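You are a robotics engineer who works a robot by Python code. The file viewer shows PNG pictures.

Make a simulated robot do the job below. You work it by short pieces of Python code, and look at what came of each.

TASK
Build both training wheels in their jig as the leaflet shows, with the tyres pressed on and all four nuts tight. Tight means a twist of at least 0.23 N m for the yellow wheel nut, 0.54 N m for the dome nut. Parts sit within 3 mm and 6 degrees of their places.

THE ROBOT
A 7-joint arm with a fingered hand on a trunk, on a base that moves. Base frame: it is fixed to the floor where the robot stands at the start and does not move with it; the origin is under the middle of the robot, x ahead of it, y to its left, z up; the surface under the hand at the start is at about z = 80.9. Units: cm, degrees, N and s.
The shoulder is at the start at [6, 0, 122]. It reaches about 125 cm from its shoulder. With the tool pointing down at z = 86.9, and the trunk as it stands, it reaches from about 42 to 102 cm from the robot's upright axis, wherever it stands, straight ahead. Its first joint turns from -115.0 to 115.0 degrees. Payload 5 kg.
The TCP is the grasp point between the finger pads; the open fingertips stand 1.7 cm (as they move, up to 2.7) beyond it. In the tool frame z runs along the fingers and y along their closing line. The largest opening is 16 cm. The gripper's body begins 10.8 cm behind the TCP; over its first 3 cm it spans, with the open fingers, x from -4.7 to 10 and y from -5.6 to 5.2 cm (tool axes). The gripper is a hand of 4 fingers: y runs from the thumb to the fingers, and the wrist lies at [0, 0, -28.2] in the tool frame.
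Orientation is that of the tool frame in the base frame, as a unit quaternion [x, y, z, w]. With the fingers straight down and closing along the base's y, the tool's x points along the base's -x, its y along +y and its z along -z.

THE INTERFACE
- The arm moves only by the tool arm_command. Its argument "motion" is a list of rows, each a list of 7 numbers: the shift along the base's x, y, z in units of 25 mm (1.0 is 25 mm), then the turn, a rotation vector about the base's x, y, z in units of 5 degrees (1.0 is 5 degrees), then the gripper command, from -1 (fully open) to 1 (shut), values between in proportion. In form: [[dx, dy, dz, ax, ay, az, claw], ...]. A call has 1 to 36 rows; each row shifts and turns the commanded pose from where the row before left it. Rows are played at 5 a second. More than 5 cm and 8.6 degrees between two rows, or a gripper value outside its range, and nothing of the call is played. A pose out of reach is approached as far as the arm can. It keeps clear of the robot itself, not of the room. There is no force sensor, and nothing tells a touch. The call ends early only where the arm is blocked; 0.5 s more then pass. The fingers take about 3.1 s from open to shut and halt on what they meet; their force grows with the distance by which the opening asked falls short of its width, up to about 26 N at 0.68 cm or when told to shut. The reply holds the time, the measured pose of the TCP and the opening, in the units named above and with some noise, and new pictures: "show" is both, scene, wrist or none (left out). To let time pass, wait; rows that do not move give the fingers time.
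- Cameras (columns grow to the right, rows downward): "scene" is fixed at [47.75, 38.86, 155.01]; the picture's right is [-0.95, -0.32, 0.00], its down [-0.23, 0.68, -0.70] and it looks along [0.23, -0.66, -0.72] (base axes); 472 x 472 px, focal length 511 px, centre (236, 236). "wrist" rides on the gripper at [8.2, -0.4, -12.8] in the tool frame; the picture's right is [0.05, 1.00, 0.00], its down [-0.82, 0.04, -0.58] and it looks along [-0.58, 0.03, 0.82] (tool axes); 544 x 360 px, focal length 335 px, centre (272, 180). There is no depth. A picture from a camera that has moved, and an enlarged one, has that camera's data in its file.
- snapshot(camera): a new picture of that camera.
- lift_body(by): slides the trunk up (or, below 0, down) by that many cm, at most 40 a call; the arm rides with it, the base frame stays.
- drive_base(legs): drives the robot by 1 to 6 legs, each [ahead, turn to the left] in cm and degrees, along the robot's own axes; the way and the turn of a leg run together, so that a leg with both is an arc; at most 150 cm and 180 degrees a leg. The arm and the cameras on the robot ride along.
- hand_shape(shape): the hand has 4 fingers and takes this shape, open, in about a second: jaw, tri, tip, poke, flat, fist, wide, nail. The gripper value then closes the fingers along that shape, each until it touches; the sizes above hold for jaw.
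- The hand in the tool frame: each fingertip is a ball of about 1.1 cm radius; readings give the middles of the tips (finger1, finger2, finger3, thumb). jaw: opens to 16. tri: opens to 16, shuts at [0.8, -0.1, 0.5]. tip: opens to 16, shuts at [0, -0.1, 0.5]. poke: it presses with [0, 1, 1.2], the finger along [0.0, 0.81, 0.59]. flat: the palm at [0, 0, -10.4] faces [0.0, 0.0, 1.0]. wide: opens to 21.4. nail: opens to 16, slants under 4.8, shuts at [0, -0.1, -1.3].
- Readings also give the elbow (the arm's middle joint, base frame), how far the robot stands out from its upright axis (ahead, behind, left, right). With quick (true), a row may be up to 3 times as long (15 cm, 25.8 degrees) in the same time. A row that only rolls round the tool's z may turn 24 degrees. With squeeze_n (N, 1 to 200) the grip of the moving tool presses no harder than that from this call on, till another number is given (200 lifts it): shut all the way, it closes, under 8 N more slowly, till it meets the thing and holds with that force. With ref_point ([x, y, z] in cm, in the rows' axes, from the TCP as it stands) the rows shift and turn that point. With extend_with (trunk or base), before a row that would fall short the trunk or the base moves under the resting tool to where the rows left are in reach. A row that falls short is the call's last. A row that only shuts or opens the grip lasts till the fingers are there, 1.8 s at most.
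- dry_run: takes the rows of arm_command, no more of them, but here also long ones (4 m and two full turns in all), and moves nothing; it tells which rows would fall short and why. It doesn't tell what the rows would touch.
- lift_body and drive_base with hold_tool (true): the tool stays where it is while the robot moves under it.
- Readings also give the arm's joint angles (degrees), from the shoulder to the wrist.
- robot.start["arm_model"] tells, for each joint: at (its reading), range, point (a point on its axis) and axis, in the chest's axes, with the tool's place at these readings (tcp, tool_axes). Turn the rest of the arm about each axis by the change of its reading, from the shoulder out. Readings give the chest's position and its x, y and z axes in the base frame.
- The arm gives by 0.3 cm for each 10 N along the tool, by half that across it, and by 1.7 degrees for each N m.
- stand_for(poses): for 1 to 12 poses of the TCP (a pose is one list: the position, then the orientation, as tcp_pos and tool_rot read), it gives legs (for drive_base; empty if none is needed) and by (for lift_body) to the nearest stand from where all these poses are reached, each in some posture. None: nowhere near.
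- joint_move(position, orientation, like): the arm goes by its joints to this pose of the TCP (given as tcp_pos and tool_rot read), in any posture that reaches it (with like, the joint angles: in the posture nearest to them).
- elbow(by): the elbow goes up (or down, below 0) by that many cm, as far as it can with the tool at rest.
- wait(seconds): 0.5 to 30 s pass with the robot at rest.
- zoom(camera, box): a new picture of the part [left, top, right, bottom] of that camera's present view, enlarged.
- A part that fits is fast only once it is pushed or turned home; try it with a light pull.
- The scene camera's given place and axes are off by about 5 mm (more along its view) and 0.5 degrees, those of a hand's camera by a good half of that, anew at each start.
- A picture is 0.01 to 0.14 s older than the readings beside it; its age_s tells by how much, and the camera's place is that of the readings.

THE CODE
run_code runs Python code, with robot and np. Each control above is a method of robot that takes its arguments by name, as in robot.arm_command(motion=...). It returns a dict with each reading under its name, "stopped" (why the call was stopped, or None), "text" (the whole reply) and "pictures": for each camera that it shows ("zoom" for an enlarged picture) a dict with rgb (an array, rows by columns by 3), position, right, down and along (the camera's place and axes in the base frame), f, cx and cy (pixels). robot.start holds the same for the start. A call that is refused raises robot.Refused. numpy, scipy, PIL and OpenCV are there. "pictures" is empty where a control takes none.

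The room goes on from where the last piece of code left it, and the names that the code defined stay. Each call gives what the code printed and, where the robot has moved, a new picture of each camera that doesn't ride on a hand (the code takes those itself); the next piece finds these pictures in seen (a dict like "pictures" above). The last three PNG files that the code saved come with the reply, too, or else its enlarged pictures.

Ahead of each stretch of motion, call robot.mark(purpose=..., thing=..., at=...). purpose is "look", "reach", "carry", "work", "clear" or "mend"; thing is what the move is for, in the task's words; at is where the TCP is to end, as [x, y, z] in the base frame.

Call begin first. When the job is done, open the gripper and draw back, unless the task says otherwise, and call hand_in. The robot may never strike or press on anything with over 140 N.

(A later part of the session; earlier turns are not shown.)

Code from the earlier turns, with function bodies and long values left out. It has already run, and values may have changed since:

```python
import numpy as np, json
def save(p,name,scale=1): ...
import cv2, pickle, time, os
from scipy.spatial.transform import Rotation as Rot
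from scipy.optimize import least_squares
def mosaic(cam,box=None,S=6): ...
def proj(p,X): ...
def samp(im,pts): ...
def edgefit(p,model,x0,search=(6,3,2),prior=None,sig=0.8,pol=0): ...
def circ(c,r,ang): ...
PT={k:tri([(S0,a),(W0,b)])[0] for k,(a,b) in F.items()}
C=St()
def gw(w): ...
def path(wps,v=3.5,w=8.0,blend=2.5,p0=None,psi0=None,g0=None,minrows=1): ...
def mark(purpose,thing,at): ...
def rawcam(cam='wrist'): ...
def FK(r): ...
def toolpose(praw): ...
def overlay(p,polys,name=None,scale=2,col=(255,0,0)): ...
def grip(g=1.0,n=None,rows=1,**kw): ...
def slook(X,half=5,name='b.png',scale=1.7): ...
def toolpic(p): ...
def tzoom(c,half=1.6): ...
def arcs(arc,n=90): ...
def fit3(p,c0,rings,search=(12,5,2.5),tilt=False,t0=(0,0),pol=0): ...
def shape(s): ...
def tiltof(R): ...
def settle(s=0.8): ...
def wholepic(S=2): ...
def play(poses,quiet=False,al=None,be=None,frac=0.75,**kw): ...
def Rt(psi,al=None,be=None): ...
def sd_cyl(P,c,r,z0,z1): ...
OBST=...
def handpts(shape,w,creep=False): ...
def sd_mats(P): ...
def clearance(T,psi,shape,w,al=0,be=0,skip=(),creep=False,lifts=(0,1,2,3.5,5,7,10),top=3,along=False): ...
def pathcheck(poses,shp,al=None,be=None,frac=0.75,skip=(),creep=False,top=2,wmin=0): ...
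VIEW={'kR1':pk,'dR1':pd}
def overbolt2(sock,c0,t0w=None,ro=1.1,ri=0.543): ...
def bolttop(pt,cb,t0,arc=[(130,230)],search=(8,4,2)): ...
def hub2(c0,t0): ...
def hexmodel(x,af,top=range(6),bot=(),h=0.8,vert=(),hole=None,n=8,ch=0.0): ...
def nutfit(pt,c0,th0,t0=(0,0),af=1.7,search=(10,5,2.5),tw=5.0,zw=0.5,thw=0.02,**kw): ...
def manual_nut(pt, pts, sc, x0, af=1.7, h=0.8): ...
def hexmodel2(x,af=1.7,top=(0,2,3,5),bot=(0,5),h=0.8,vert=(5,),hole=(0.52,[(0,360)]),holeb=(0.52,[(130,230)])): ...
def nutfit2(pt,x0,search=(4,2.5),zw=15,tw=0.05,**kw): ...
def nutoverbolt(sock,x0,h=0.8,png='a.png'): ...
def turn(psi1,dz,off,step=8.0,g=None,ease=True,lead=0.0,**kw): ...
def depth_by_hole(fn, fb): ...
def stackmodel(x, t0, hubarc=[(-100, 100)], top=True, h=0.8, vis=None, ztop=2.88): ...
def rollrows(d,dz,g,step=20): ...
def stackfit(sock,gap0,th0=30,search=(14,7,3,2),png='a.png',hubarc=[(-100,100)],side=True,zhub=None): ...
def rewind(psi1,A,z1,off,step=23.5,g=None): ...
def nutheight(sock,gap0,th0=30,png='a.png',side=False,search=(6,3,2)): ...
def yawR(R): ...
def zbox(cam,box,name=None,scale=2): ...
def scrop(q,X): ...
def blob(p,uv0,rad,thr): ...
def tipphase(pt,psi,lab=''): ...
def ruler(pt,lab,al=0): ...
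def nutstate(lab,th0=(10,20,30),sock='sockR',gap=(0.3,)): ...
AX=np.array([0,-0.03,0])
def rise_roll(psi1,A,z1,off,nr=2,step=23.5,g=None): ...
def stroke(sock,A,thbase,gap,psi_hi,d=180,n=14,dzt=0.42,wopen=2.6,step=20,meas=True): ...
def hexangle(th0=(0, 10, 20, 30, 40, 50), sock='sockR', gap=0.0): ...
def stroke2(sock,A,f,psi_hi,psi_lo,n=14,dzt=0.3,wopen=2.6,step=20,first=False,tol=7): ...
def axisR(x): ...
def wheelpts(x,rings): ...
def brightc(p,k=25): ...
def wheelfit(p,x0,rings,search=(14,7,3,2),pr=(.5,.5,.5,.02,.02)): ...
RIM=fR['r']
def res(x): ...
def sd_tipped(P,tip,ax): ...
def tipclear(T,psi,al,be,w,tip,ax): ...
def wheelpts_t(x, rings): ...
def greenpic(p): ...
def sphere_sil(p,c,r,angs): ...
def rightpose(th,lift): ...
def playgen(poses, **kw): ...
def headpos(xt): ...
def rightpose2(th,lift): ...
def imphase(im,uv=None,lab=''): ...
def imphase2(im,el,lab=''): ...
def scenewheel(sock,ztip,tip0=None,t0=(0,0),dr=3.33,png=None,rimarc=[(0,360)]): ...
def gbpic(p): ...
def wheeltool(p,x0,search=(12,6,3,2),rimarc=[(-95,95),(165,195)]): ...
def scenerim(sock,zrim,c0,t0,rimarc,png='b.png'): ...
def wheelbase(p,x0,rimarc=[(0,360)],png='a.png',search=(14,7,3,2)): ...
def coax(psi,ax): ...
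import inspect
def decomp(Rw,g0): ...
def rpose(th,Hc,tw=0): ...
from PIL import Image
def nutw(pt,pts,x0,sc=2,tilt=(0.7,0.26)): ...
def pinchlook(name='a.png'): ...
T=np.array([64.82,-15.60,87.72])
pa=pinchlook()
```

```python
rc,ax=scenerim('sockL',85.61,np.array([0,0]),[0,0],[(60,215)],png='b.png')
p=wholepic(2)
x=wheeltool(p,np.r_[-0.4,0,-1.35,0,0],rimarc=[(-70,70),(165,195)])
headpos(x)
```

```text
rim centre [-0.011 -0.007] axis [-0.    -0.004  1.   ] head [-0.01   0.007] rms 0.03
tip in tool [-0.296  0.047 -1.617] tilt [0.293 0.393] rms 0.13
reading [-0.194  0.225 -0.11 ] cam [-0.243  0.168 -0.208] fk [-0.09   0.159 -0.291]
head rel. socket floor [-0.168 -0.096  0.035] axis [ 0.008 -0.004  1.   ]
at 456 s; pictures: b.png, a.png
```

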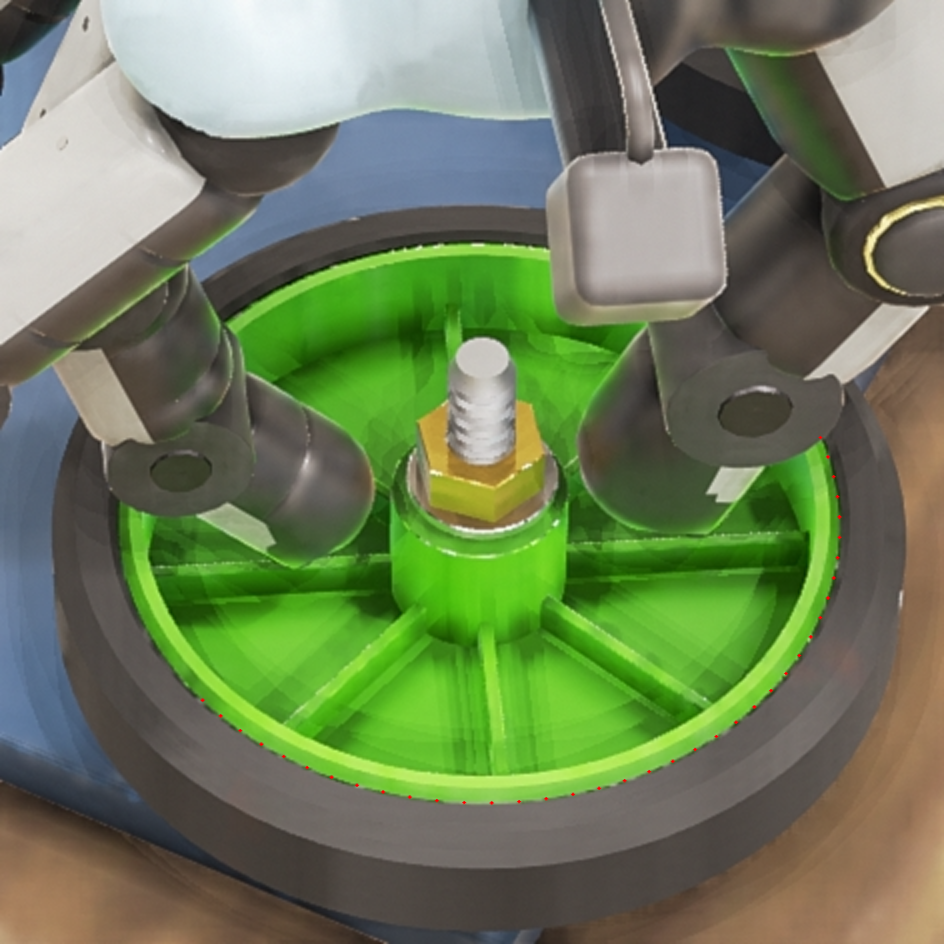

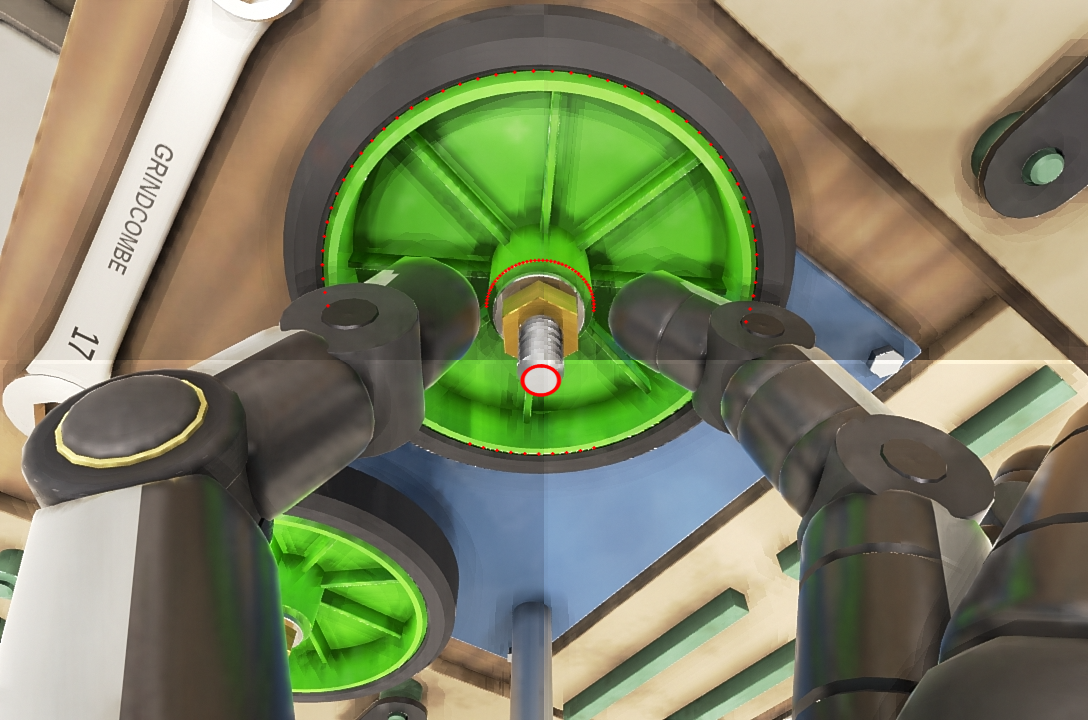

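```python
RING=np.array([55.35,-12.8]); HD=np.array([np.cos(np.radians(-98.1)),np.sin(np.radians(-98.1))])
for s_ in (9,10,11,11.5,12,12.3):
    for w_ in (2.8,):
        for al_ in (0,5,10):
            T=np.r_[RING+s_*HD,80.2]
            print(s_,al_,clearance(T,81.9,'nail',w_,al_,0,skip=('yL','yR'),top=3))
H,nm=handpts('nail',2.8); print(H[[n=='thumb' for n in nm]].round(2))
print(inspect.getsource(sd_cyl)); 
import types
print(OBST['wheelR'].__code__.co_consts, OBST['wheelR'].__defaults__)
```

```text
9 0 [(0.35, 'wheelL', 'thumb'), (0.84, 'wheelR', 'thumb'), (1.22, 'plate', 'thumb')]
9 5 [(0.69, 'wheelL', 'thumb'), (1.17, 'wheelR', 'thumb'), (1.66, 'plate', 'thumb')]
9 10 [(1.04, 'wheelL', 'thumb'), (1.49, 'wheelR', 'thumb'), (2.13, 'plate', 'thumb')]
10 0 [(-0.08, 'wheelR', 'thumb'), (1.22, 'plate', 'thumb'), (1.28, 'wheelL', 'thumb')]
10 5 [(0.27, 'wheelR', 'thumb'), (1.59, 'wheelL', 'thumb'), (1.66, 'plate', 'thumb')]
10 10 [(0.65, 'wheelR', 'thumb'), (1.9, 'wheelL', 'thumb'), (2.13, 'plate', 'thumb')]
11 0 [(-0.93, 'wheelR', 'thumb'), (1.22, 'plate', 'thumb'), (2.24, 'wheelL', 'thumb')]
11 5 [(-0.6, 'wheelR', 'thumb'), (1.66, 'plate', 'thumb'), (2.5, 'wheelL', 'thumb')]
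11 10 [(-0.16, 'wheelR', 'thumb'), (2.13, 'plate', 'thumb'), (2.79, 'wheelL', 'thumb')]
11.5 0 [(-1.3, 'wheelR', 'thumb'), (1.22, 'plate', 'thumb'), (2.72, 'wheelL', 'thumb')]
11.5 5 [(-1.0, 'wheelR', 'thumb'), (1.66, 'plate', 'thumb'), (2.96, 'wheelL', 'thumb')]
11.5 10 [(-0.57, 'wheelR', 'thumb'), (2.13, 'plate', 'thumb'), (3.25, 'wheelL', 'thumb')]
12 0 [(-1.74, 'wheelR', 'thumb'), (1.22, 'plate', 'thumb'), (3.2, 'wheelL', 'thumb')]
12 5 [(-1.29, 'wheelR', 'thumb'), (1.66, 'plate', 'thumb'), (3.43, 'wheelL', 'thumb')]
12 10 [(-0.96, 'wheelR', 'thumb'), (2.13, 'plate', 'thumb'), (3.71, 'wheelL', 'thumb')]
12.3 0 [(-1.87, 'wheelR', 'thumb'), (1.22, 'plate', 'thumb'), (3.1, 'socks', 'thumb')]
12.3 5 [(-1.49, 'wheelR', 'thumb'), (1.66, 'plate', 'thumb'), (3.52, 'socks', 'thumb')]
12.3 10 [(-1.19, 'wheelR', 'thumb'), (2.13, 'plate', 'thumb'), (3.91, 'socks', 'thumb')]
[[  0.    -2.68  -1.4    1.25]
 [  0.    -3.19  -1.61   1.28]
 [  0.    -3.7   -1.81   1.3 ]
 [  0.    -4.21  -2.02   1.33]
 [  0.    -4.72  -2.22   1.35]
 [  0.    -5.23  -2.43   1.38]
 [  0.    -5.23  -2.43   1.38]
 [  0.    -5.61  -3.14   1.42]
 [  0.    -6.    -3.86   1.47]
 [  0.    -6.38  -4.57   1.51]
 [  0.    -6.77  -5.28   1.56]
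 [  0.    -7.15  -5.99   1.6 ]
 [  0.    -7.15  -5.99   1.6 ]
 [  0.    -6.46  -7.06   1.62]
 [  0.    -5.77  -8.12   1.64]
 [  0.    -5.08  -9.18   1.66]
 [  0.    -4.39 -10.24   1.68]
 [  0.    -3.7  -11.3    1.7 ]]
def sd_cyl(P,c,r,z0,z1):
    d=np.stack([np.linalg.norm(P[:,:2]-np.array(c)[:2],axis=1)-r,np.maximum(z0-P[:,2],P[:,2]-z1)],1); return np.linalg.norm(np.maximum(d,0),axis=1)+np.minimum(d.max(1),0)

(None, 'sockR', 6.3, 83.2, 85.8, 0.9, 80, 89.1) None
at 456 s; pictures: none, as the robot has not moved
```

```python
s0=PT['sockL'].copy()
for dx in (0.25,0.35):
    PT['sockL']=s0+Rt(C.psi)@np.array([-dx,0,0])
    f=nutheight('sockL',[-0.1,0.0,0.1],[25,35],png='a.png')
PT['sockL']=s0
```

```text
nut mid [0.012 0.023 0.729] gap 0.005 th 25.1 cost 0.61 | cmd frame [ 64.89  -15.554  86.911] flats 29.9
nut mid [0.013 0.024 0.727] gap 0.007 th 25.1 cost 0.54 | cmd frame [ 64.89  -15.553  86.913] flats 29.9
at 456 s; pictures: a.png
```

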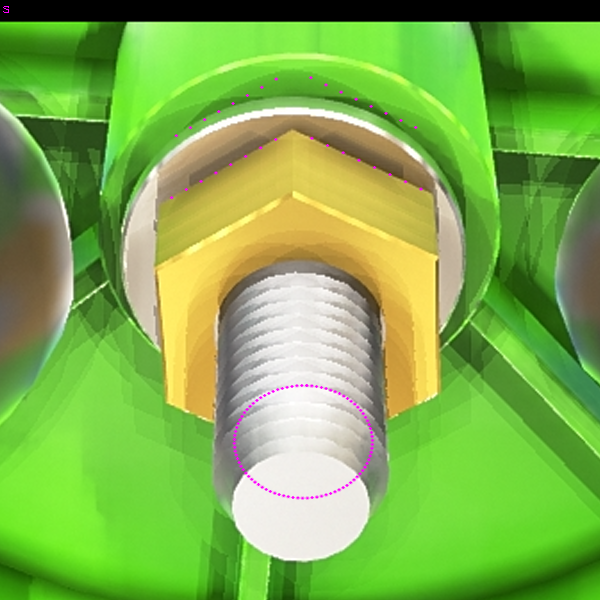

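```python
def nutdist(tip0,t0=None,th0=30,D0=1.75,af=1.7,png='a.png',pt=None,hh=0.8):
    """distance bolt tip -> nut top, in tool frame; tip depth is kept from tip0"""
    if t0 is None:
        base=rawcam(); tp,R=toolpose(base); t0=tiltof(R)
    tip0=np.array(tip0,float); Rm=axisR(t0)
    pt=pt or tzoom(tip0+[0.2,0,1.2],1.6)
    f=fit3(pt,tip0,[(0.38,0,[(0,360)])],search=(14,6,3,2),t0=t0)
    d=f['c']-pt['position']; c=pt['position']+d*(tip0[2]-pt['position'][2])/d[2]
    def m(x,dl=0.):
        A=[];B=[]
        for k in (-1,0):
            a0=np.radians(x[1]+60*k-30); a1=a0+np.pi/3
            if abs(x[1]+60*k)>62: continue
            q0=np.array([np.cos(a0),np.sin(a0),0])*af/3**.5; q1=np.array([np.cos(a1),np.sin(a1),0])*af/3**.5
            for t in np.linspace(.15,.85,8):
                A.append(q0+(q1-q0)*t+[0,0,x[0]+hh]); B.append(q0+(q1-q0)*(t+.01)+[0,0,x[0]+hh])
        return np.array(A)@Rm.T+c,np.array(B)@Rm.T+c
    best=None
    for D in (D0-.08,D0,D0+.08):
        for th in (th0-5,th0+5):
            x,rms,e=edgefit(pt,m,[D,th],(6,3,2))
            if best is None or rms<best[1]: best=(x,rms)
    x,rms=best; print('tip',c,'size depth',f['c'][2].round(2),'t0',np.round(t0,2),'D',x[0].round(3),'th',x[1].round(1),'rms',round(rms,2))
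    if png: overlay(pt,[m(x)[0],circ(c,.38,arcs([(0,360)]))],png,2)
    return dict(tip=c,D=x[0],th=x[1],p=pt)
g=nutdist([-0.296,0.047,-1.617])
g=nutdist([-0.296,0.047,-1.617],t0=(0.293,0.393))
```

```text
tip [-0.297  0.047 -1.617] size depth -1.62 t0 [ 0.23 -0.14] D 1.744 th 24.9 rms 0.01
tip [-0.298  0.047 -1.617] size depth -1.65 t0 [0.29 0.39] D 1.711 th 25.0 rms 0.05
at 456 s; pictures: a.png
```

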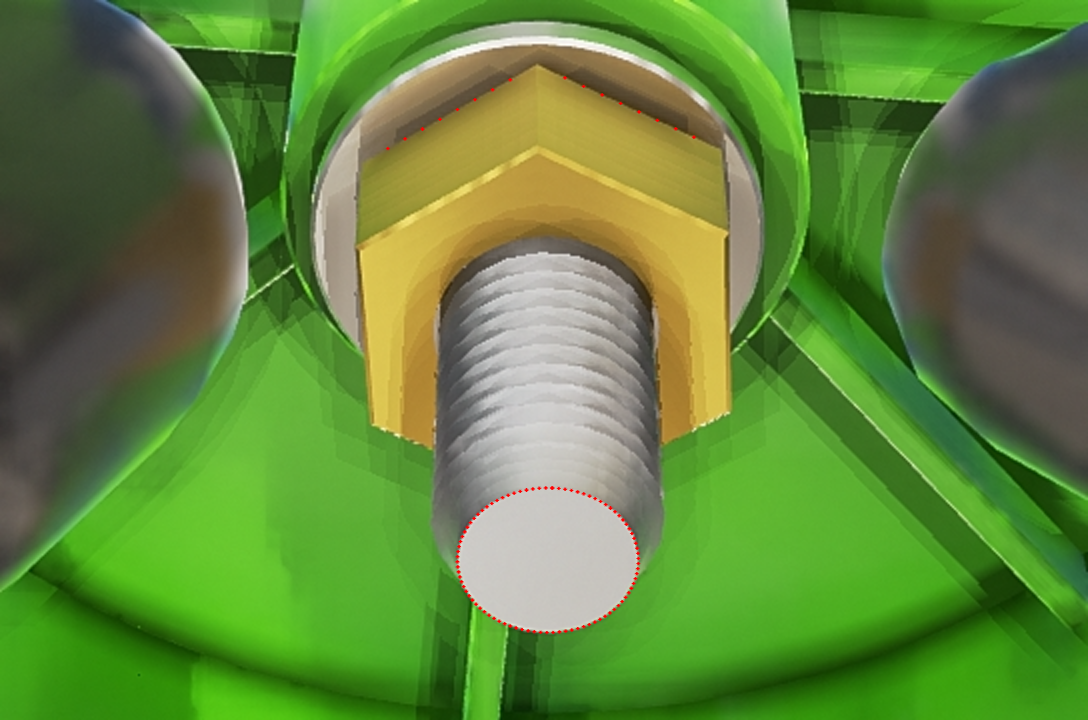

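```python
T=np.array([64.82,-15.58,87.70])
rewind(120,T+Rt(120)@np.array(AX),87.70,AX)
g=nutdist([-0.05,-0.05,-1.4]); print(C.last['fingertips'])
```

```text
t=458.5 cmd=[ 64.82 -15.58  87.7 ] psi=120.0 err=[-0.17  0.26 -0.08] dpsi=0.25 tilt=[-0.24  0.27] w=2.7 j=[58.9, 65.4, 60.7, 111.8, -74.3, 55.6, -168.8] 
tip [ 0.02  -0.067 -1.4  ] size depth -1.53 t0 [0.24 0.12] D 1.776 th 30.1 rms 0.01
[[2.96, 12.42, -1.49], [0.06, 2.42, 0.58], [-3.04, 12.39, -1.38], [-0.07, -2.59, 0.43]]
at 458 s; pictures: scene, a.png
```

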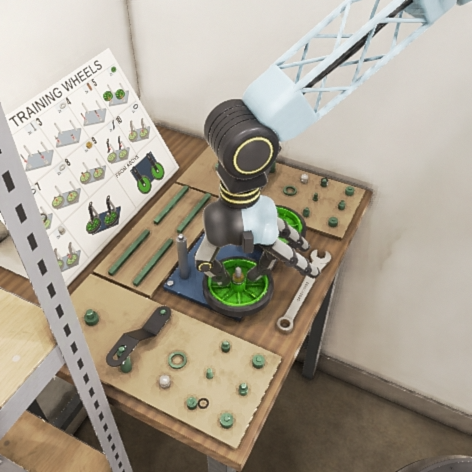

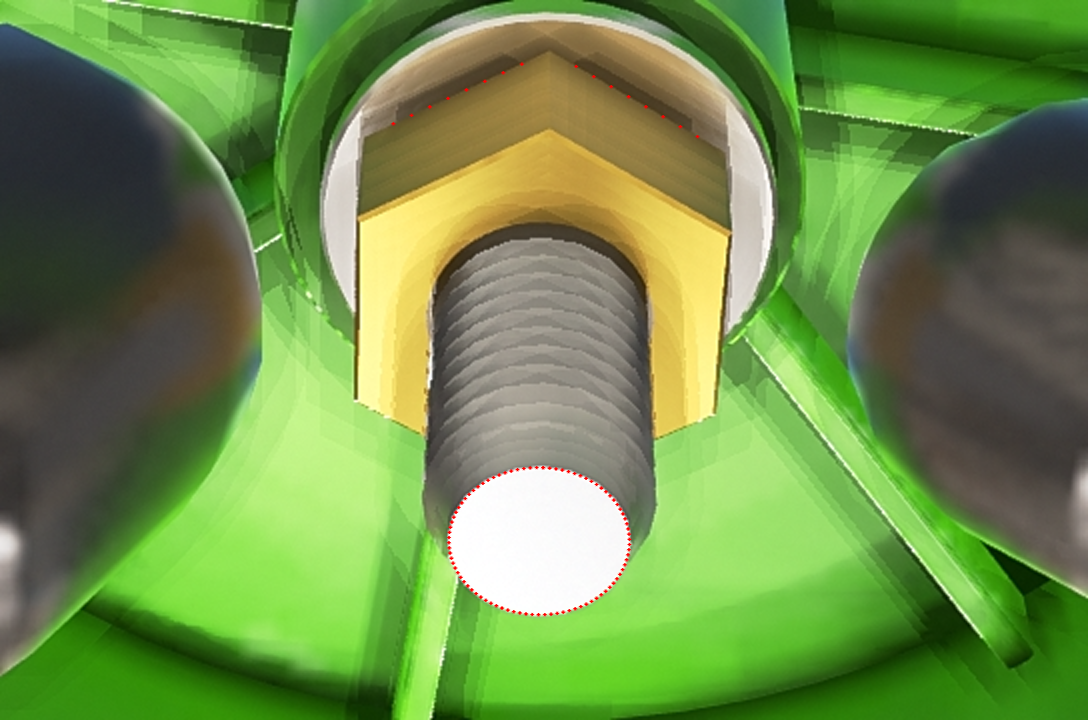

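```python
gprev=g
q=C.p+Rt(C.psi)@np.array([0.08,0,0.12])
play([(q,C.psi,gw(2.2)),(q,C.psi,1.0)],squeeze_n=6)
pa=pinchlook()
turn(70,-0.02,AX,step=12); pb=pinchlook()
Image.fromarray(np.hstack([pa['rgb'],pb['rgb']])).save('a.png')
```

```text
t=459.9 cmd=[ 64.86  -15.649  87.58 ] psi=120.0 err=[-0.16   0.359  0.16 ] dpsi=-0.00 tilt=[-0.24  0.27] w=1.38 j=[59.0, 65.2, 60.7, 111.8, -74.2, 55.6, -168.7] 
tip [ 0.149  0.091 -1.401] 0.19
t=461.6 cmd=[ 64.858 -15.624  87.56 ] psi=70.0 err=[-0.318  0.204 -0.02 ] dpsi=-0.20 tilt=[0.06 0.32] w=1.38 j=[56.1, 61.0, 55.4, 111.7, -69.4, 50.3, -121.0] 
tip [ 2.008 -0.172 -4.092] 0.27
at 462 s; pictures: scene, a.png
```

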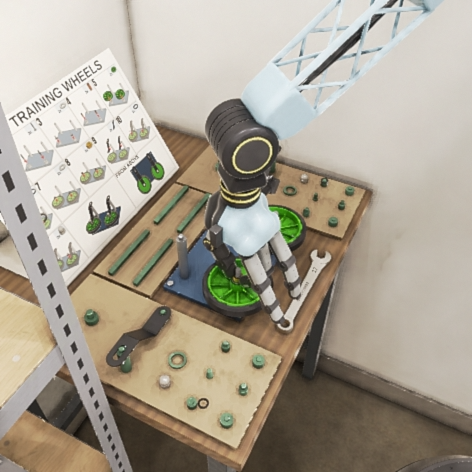

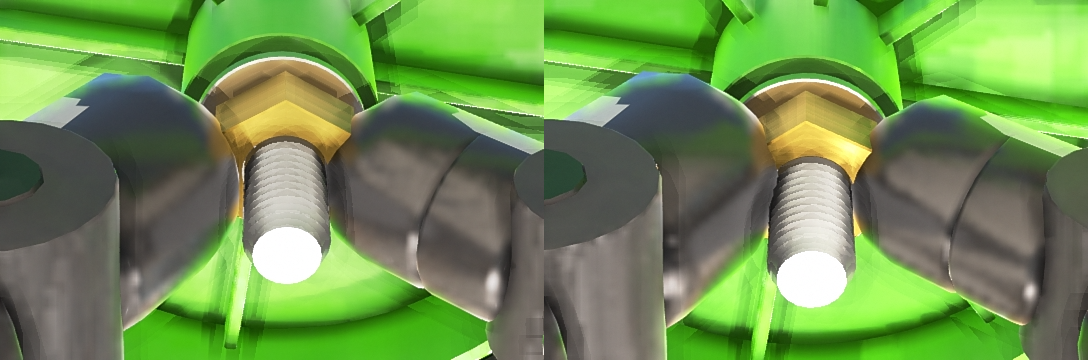

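```python
turn(20,-0.02,AX,step=12); pc=pinchlook()
Image.fromarray(np.hstack([pb['rgb'],pc['rgb']])).save('a.png')
```

```text
t=463.3 cmd=[ 64.876 -15.606  87.54 ] psi=20.0 err=[-0.226  0.146  0.22 ] dpsi=0.04 tilt=[ 0.02 -0.11] w=1.33 j=[52.1, 56.1, 49.1, 112.0, -63.7, 44.4, -74.2] 
tip [ 2.032 -0.188 -4.092] 0.44
at 463 s; pictures: scene, a.png
```

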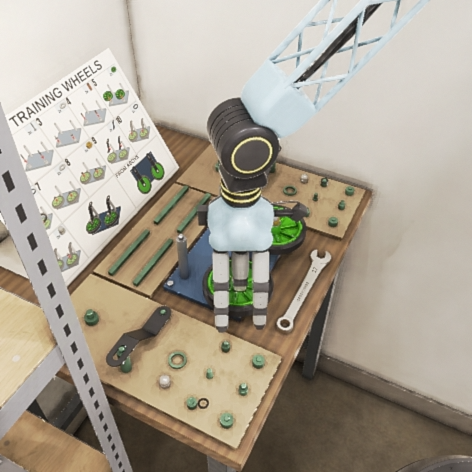

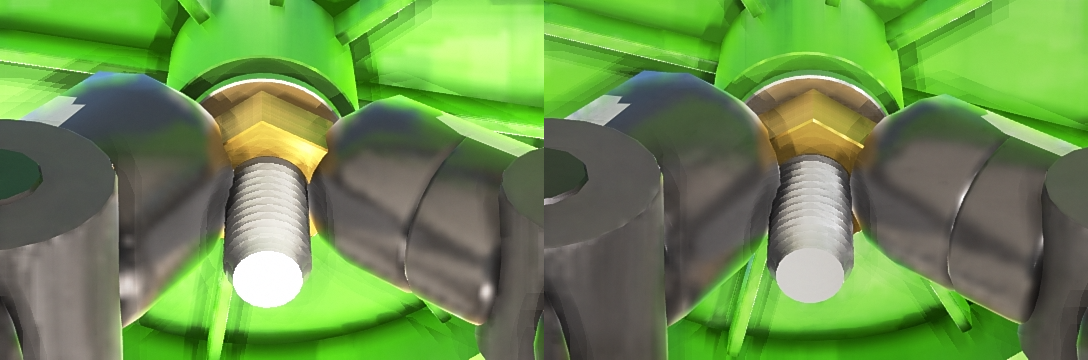

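```python
turn(-25,0.0,AX,step=12); pd=pinchlook()
Image.fromarray(np.hstack([pc['rgb'],pd['rgb']])).save('a.png')
```

```text
t=467.0 cmd=[ 64.899 -15.607  87.54 ] psi=-25.0 err=[-0.329  0.307  0.8  ] dpsi=0.18 tilt=[-0.07 -0.34] w=1.5 j=[46.8, 51.4, 41.4, 112.2, -55.7, 38.6, -34.5] 
tip [-0.33  -0.048 -0.765] 0.03
at 467 s; pictures: scene, a.png
```

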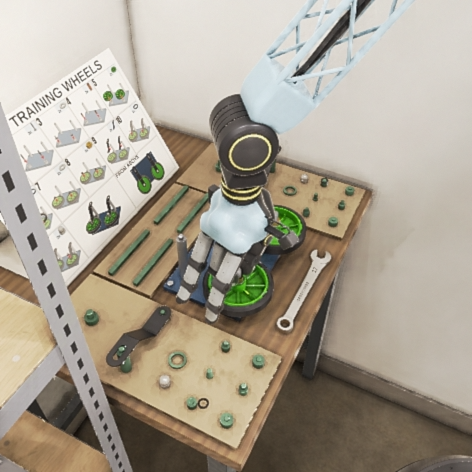

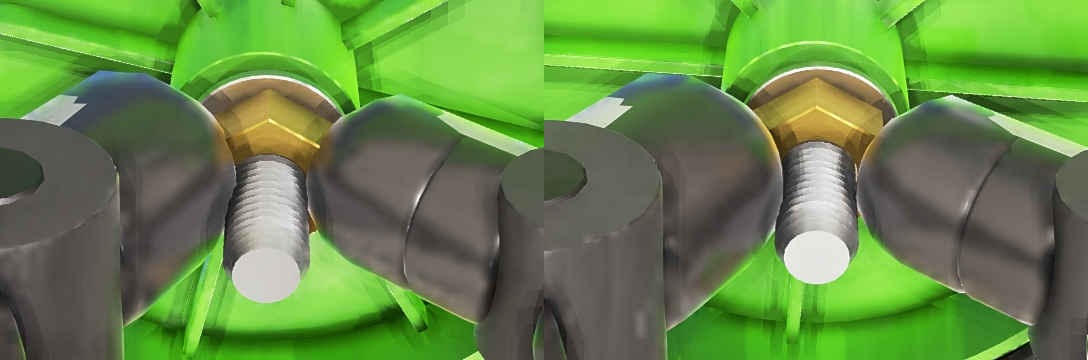

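```python
grip(gw(2.9),6)
p=wholepic(2)
x=wheeltool(p,np.r_[-0.3,0,-1.6,0,0],rimarc=[(-70,70),(165,195)])
g=nutdist(x[:3],D0=1.8)
```

```text
t=468.0 cmd=[ 64.899 -15.607  87.54 ] psi=-25.0 err=[-0.319  0.357 -0.12 ] dpsi=0.18 tilt=[ 0.09 -0.14] w=2.88 j=[46.3, 52.1, 40.8, 112.1, -56.2, 38.1, -34.1] 
  tips [[3.03, 12.5, -1.45], [0.02, 2.56, 0.51], [-3.01, 12.19, -1.2], [-0.01, -2.73, 0.44]]
tip in tool [-0.316 -0.108 -1.736] tilt [0.217 0.65 ] rms 0.07
tip [-0.316 -0.111 -1.736] size depth -1.71 t0 [0.11 0.18] D 1.782 th 27.3 rms 0.03
at 468 s; pictures: scene, a.png
```

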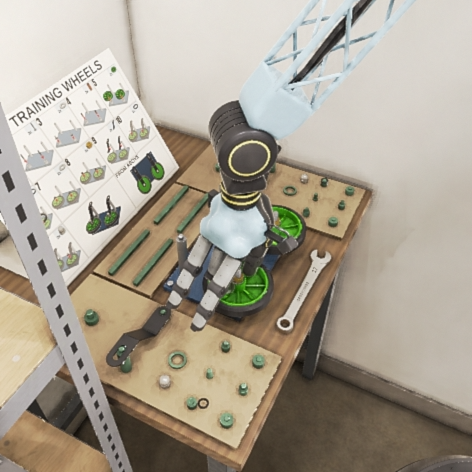

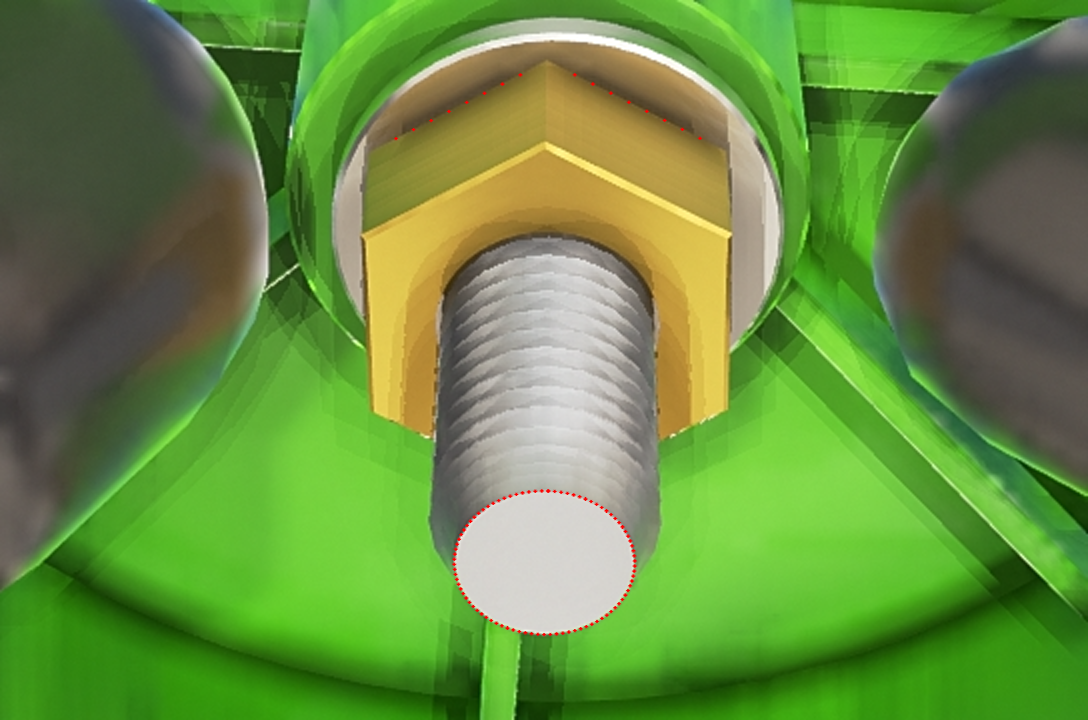

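```python
SPM=RING+9.25*HD
Tm=np.r_[SPM,89.5]
ps=path([(np.r_[C.p[:2],91.5],-10,gw(3.5)),(Tm,81.9,gw(6))],v=1.6,w=8.3,blend=1.5)
_=pathcheck(ps,'tip',0,0,skip=('yL','yR'),top=2)
```

```text
0 [ 64.9 -15.6  88.4] -22 [0. 0.] [(0.42, 'wheelL', 'mid'), (3.48, 'socks', 'mid')]
1 [ 64.9 -15.6  90. ] -16 [0. 0.] [(0.56, 'wheelL', 'mid'), (5.05, 'socks', 'mid')]
2 [ 64.5 -15.8  91.1] -8 [0. 0.] [(0.99, 'wheelL', 'mid'), (6.17, 'socks', 'mid')]
3 [ 63.7 -16.3  91.3] 0 [0. 0.] [(1.12, 'wheelL', 'mid'), (6.28, 'wheelR', 'thumb')]
4 [ 62.7 -16.9  91.1] 8 [0. 0.] [(1.52, 'wheelL', 'mid'), (5.68, 'wheelR', 'thumb')]
5 [ 61.8 -17.4  90.9] 16 [0. 0.] [(2.43, 'wheelL', 'mid'), (5.15, 'wheelR', 'thumb')]
6 [ 60.8 -18.   90.7] 25 [0. 0.] [(3.27, 'wheelL', 'mid'), (4.69, 'wheelR', 'thumb')]
7 [ 59.9 -18.6  90.6] 33 [0. 0.] [(3.14, 'wheelL', 'mid'), (4.31, 'wheelR', 'thumb')]
8 [ 58.9 -19.1  90.4] 41 [0. 0.] [(3.1, 'wheelL', 'thumb'), (4.0, 'wheelR', 'thumb')]
9 [ 57.9 -19.7  90.2] 49 [0. 0.] [(3.08, 'wheelL', 'thumb'), (3.75, 'wheelR', 'thumb')]
10 [ 57.  -20.2  90. ] 57 [0. 0.] [(3.11, 'wheelL', 'thumb'), (3.58, 'wheelR', 'thumb')]
11 [ 56.  -20.8  89.9] 65 [0. 0.] [(3.19, 'wheelL', 'thumb'), (3.47, 'wheelR', 'thumb')]
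12 [ 55.1 -21.4  89.7] 73 [0. 0.] [(3.32, 'wheelL', 'thumb'), (3.46, 'wheelR', 'thumb')]
13 [ 54.4 -21.8  89.6] 79 [0. 0.] [(3.45, 'wheelL', 'thumb'), (3.5, 'wheelR', 'thumb')]
14 [ 54.  -22.   89.5] 82 [0. 0.] [(3.53, 'wheelL', 'thumb'), (3.54, 'wheelR', 'thumb')]
at 468 s; pictures: none, as the robot has not moved
```

```python
mark('reach','spanner',np.r_[SPM,80.2])
ps=path([(np.r_[C.p[:2]+[-0.1,0.1],92.0],-10,gw(5)),(Tm,81.9,gw(12))],v=1.6,w=8.3,blend=1.3)
play(ps)
shape('nail')
p=wholepic(2); save(p,'a.png',1)
VIEW['sp1']=mosaic('wrist',S=3); SPV1=(C.p.copy(),C.psi,C.last)
```

```text
t=471.7 cmd=[ 54.047 -21.958  89.5  ] psi=81.9 err=[-0.237  0.288 -0.16 ] dpsi=0.40 tilt=[ 0.08 -0.09] w=9.69 j=[71.1, 56.4, 58.2, 124.2, -73.4, 47.4, -135.4]
at 473 s; pictures: scene, a.png
```

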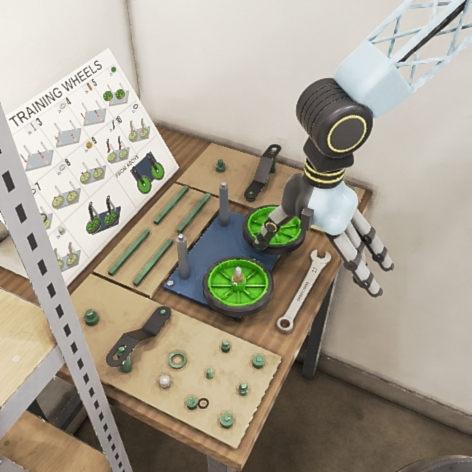

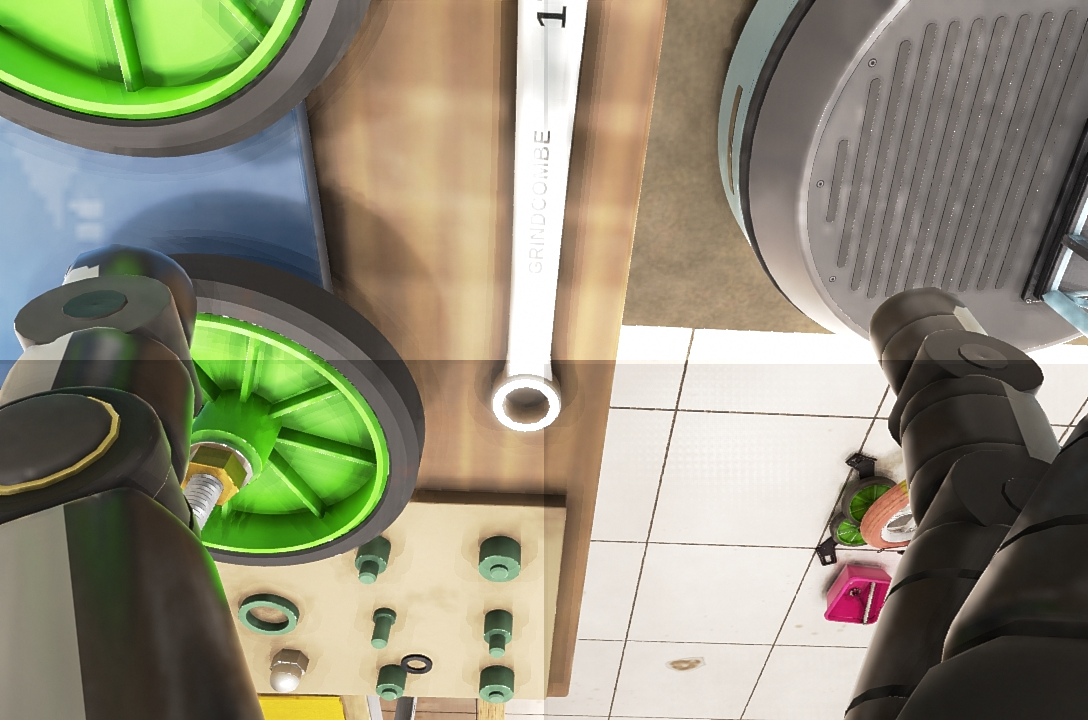

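```python
base=rawcam(); tp,R=toolpose(base); t0=tiltof(R); print(tp-C.p,t0)
def rimfit(p,sock,rimarc,png=None,tilt=False):
    base=rawcam(); tp,R=toolpose(base); t0=tiltof(R)
    c0=R.T@(np.r_[PT[sock][:2],85.61]-tp)
    f=fit3(gbpic(p),c0,[(RIM,0,rimarc)],search=(16,8,3,2),t0=t0,tilt=tilt); print(sock,'rim',f['c'],'pred',c0,'rms',round(f['rms'],2),f['tilt']); return f
fR=rimfit(p,'sockR',[(130,225)]); fL=rimfit(p,'sockL',[(10,190)])
c0=R.T@(np.r_[RING,81.05]-tp)
pr=tzoom(c0,2.2); fr=fit3(pr,c0,[(0.965,0,[(0,360)])],search=(20,8,3,2),t0=t0); print('ring',fr['c'],'pred',c0,fr['rms'])
im=p['rgb'].copy()
for f_ in (fR,fL):
    for q in f_['poly']: cv2.circle(im,(int(q[0]),int(q[1])),2,(255,0,0),-1)
Image.fromarray(im).save('a.png')
im=cv2.resize(pr['rgb'],None,fx=2,fy=2,interpolation=cv2.INTER_CUBIC)
for q in fr['poly']: cv2.circle(im,(int(q[0]*2),int(q[1]*2)),1,(255,0,0),-1)
Image.fromarray(im).save('b.png')
```

```text
[-0.037  0.535 -0.062] (np.float64(-0.009103720497054938), np.float64(0.26583455797709643))
sockR rim [ 8.37  -9.996  3.654] pred [ 8.589 -9.958  3.79 ] rms 0.03 []
sockL rim [ -7.594 -10.006   3.67 ] pred [-7.432 -9.998  3.864] rms 0.21 []
ring [-6.621 -0.182  5.556] pred [-8.686 -0.127  8.428] 0.2814036331596297
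at 473 s; pictures: a.png, b.png
```

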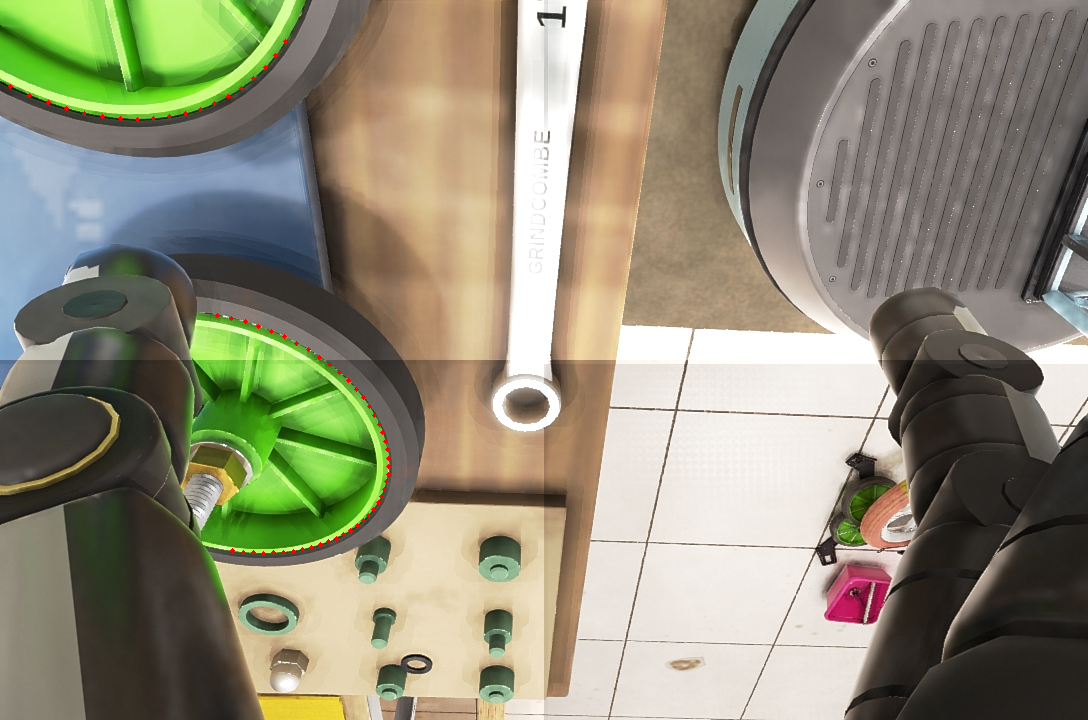

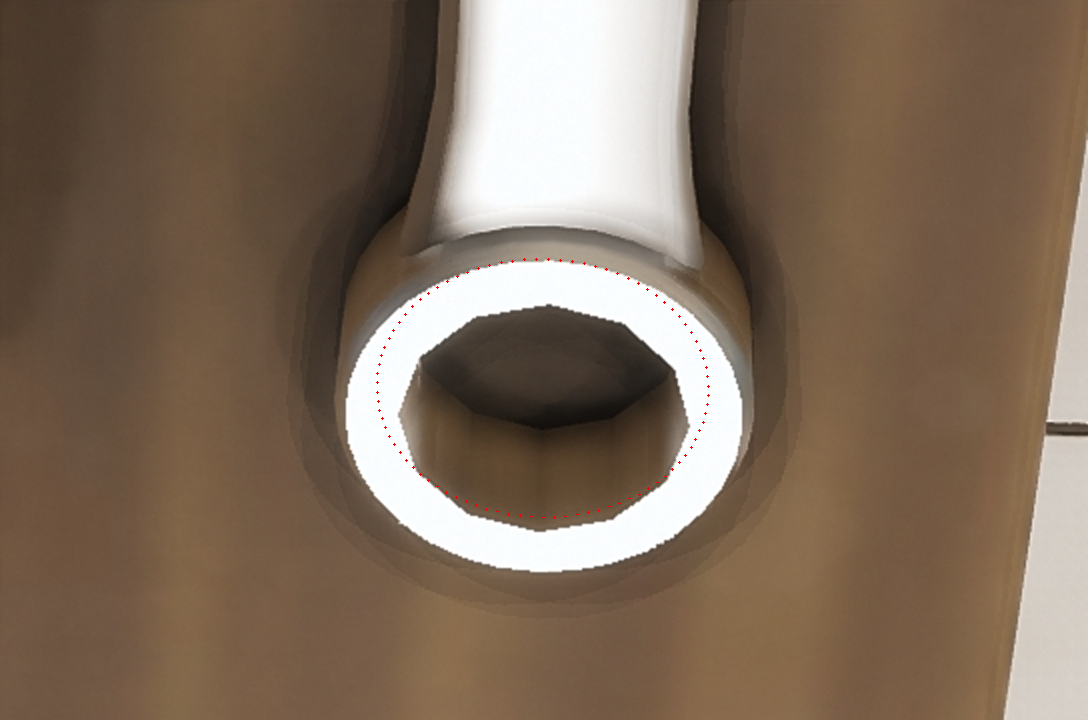

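```python
def ring12(x,r=0.9815,n=4):
    Rm=Rot.from_rotvec(np.radians([x[4],x[5],0])).as_matrix()@Rot.from_rotvec(np.radians([0,0,x[3]])).as_matrix(); A=[];B=[]
    for k in range(12):
        q0=np.array([np.cos(k*np.pi/6),np.sin(k*np.pi/6),0])*r; q1=np.array([np.cos((k+1)*np.pi/6),np.sin((k+1)*np.pi/6),0])*r
        for t in np.linspace(.2,.8,n): A.append(q0+(q1-q0)*t); B.append(q0+(q1-q0)*(t+.02))
    return np.array(A)@Rm.T+x[:3],np.array(B)@Rm.T+x[:3]
o=least_squares(lambda x:np.concatenate([proj(pr,np.array(x[:3])+.9815*np.array([np.cos(np.radians(a+x[3])),np.sin(np.radians(a+x[3])),0]))[0]-np.array(uv)/2 for a,uv in ((0,(549,305)),(90,(688,424)),(180,(541,530)),(270,(399,415)))]),np.r_[c0,0]); print(o.x,o.fun.round(1))
x0=np.r_[o.x,t0]
xr,rms,e=edgefit(pr,ring12,x0,(4,2),prior=lambda x:(x-x0)*[0,0,0,0,5,5]); print(xr,rms,'base',tp+R@xr[:3])
o=least_squares(lambda h:proj(pr,xr[:3]+[-.9815,0,h[0]])[0]-np.array([540,428])/2,[1]); print('thick',o.x,o.fun)
# handle edges in the tool frame on a plane
pw=toolpic(VIEW['sp1']) if False else wholepic(4)
def rectify(pt,z,xr_,yr_,k=60):
    X,Y=np.meshgrid(np.arange(xr_[1],xr_[0],-1/k),np.arange(yr_[0],yr_[1],1/k)); uv=proj(pt,np.stack([X.ravel(),Y.ravel(),np.full(X.size,z)],1)).reshape(X.shape+(2,))
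    return cv2.remap(pt['rgb'],(uv[...,0]-.5).astype(np.float32),(uv[...,1]-.5).astype(np.float32),cv2.INTER_CUBIC)
im=rectify(pw,xr[2]+0.3,(-11,7),(-2.5,2.5),70); Image.fromarray(im).save('a.png')
```

```text
[-9.198 -0.139  8.459 -0.39 ] [-0.3 -0.   0.4  0.1 -0.3 -0.2  0.3  0.1]
[-9.009 -0.141  8.216  0.303 -0.039  0.171] 0.17628027744328828 base [ 55.409 -12.483  81.264]
thick [1.121] [1.146 0.034]
at 473 s; pictures: a.png
```

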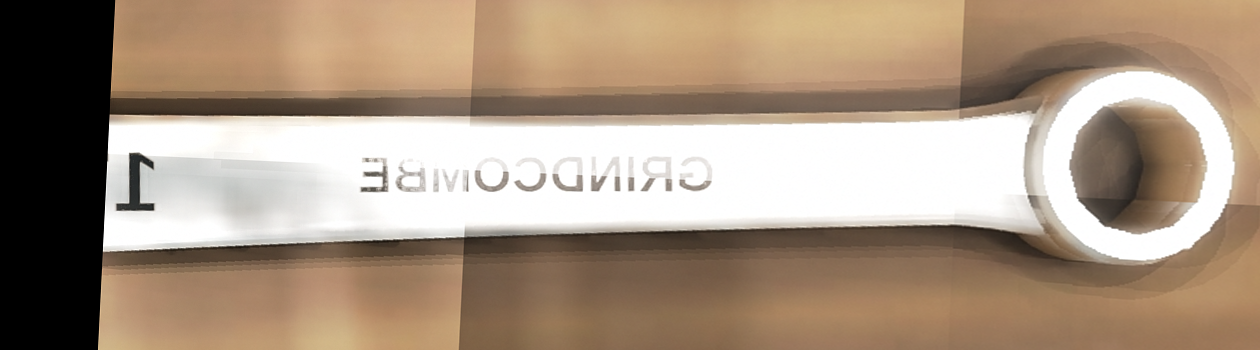

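```python
T1=C.p+Rt(C.psi)@np.array([0.35,0.18,0]); T1[2]=84.3
zs=[89.4,89.2,88.9,88.6,88.2,87.8,87.3,86.7,86.1,85.5,84.9,84.5,84.3]
ps=[(np.r_[C.p[:2]+(T1-C.p)[:2]*min(1,(k+1)/5),z],81.9-min(1,(k+1)/5),gw(2.8)) for k,z in enumerate(zs)]
play(ps)
p=wholepic(2); fR=rimfit(p,'sockR',[(130,225)]); fL=rimfit(p,'sockL',[(20,110)])
print(C.last['fingertips'])
save(p,'a.png',1)
s=slook(np.r_[SPM+[5,0],84],7,'b.png',2)
```

```text
t=475.6 cmd=[ 53.819 -22.279  84.3  ] psi=80.9 err=[-0.119  0.239 -0.15 ] dpsi=0.18 tilt=[ 0.07 -0.09] w=2.98 j=[68.4, 60.1, 52.8, 123.3, -79.4, 44.4, -130.8] 
sockR rim [  7.74  -10.376  -1.444] pred [  7.956 -10.335  -1.406] rms 0.04 []
sockL rim [ -8.629 -10.176  -1.16 ] pred [ -8.064 -10.127  -1.339] rms 0.05 []
[[3.03, 12.5, -1.45], [0.02, 2.34, -1.21], [-3.03, 12.39, -1.44], [-0.04, -2.8, -1.42]]
at 476 s; pictures: scene, a.png, b.png
```

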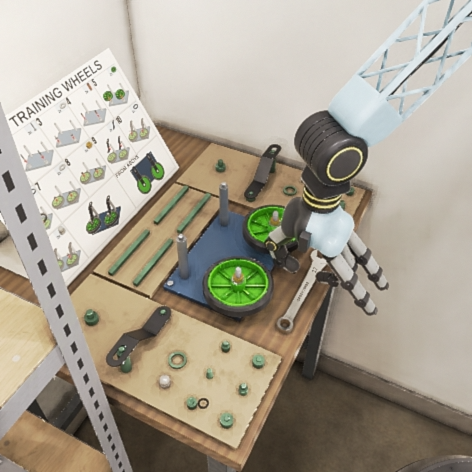

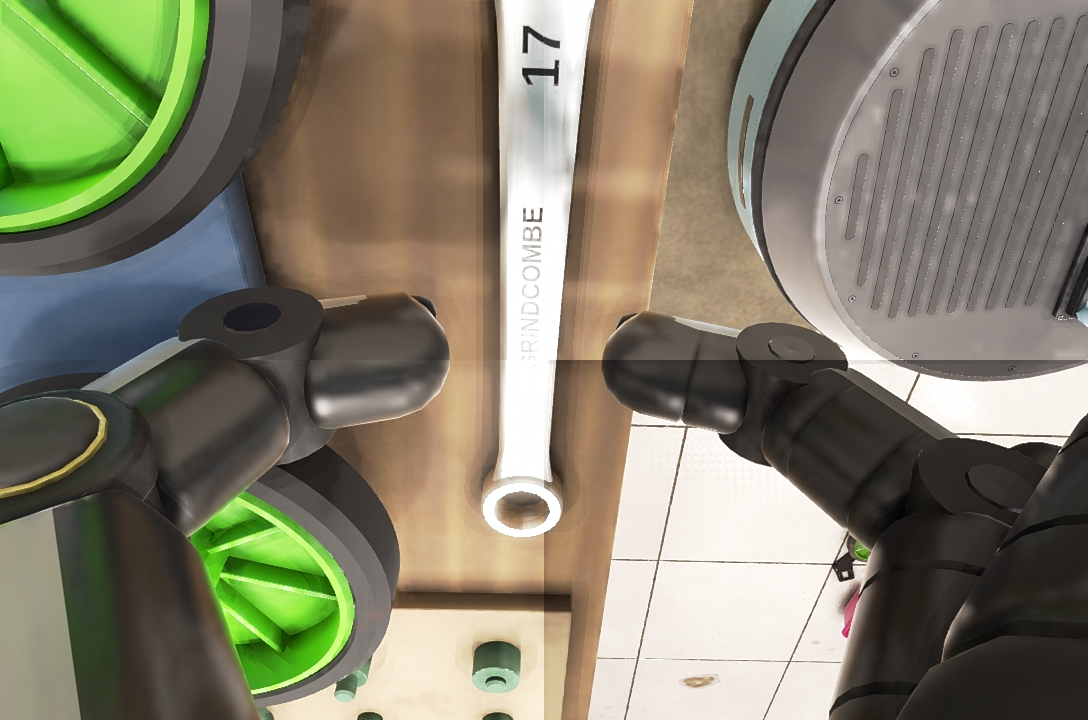

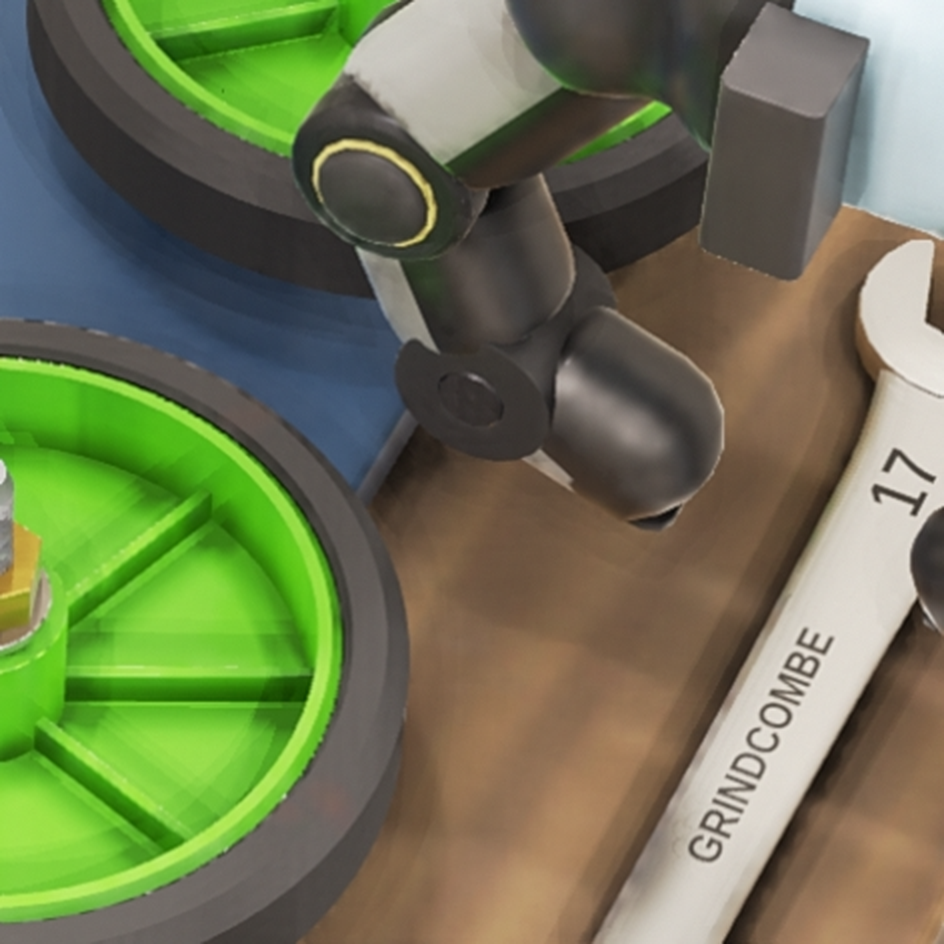

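```python
base=rawcam(); tp,R=toolpose(base); t0=tiltof(R)
def sym(uvw,uvs):
    o=least_squares(lambda v:np.r_[proj(p,np.array([v[0]-.09,v[1],v[2]]))[0]-uvw,proj(s,tp+R@np.array([-v[0]-.09,v[1],v[2]]))[0]-np.array(uvs)/2],[1.5,-6,-4]); return o.x.round(2),o.fun.round(1)
print('knuckle',sym((18,443),(375,192)),'distal joint',sym((252,317),(471,400)))
def spantrack(x0,png=None,search=(10,5,2)):
    x0=np.array(x0,float); pr=tzoom(x0[:3],2.2)
    xr,rms,e=edgefit(pr,ring12,x0,search,prior=lambda x:(x-x0)*[0.2,0.2,0.2,0.05,3,3]); print('ring',xr.round(3),round(rms,2))
    if png: overlay(pr,[ring12(xr)[0]],png,2)
    return xr
xr2=spantrack(np.r_[-9.45,-0.2,3.05,0,t0],png='a.png'); print(tp+R@xr2[:3])
def handle(z,xs=(-6,-3,0,3,5),yc=0):
    out=[]
    for x_ in xs:
        pt=tzoom([x_,yc,z],1.4); ys=np.arange(yc-1.5,yc+1.5,0.005)
        prof=np.mean([samp(pt['rgb'],proj(pt,np.stack([np.full(len(ys),x_+d),ys,np.full(len(ys),z)],1))) for d in np.linspace(-.3,.3,7)],0)
        out.append(cv2.resize(prof[None].astype(np.uint8),(1200,60),interpolation=cv2.INTER_NEAREST))
    im=np.vstack(out)
    for k in range(-15,16): cv2.line(im,(600+40*k,0),(600+40*k,12 if k%5 else 25),(255,0,0),1)
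    return im
Image.fromarray(handle(xr2[2]+0.4)).save('b.png')
```

```text
knuckle (array([ 1.73, -7.02, -6.07]), array([ 0.1,  2.8, -2.7,  5.6])) distal joint (array([ 1.76, -5.12, -2.72]), array([-0.9,  1.1,  0.7,  2.3]))
ring [-9.453 -0.177  3.067 -0.828 -0.149  0.008] 0.06
[ 55.339 -12.508  81.197]
at 476 s; pictures: a.png, b.png
```

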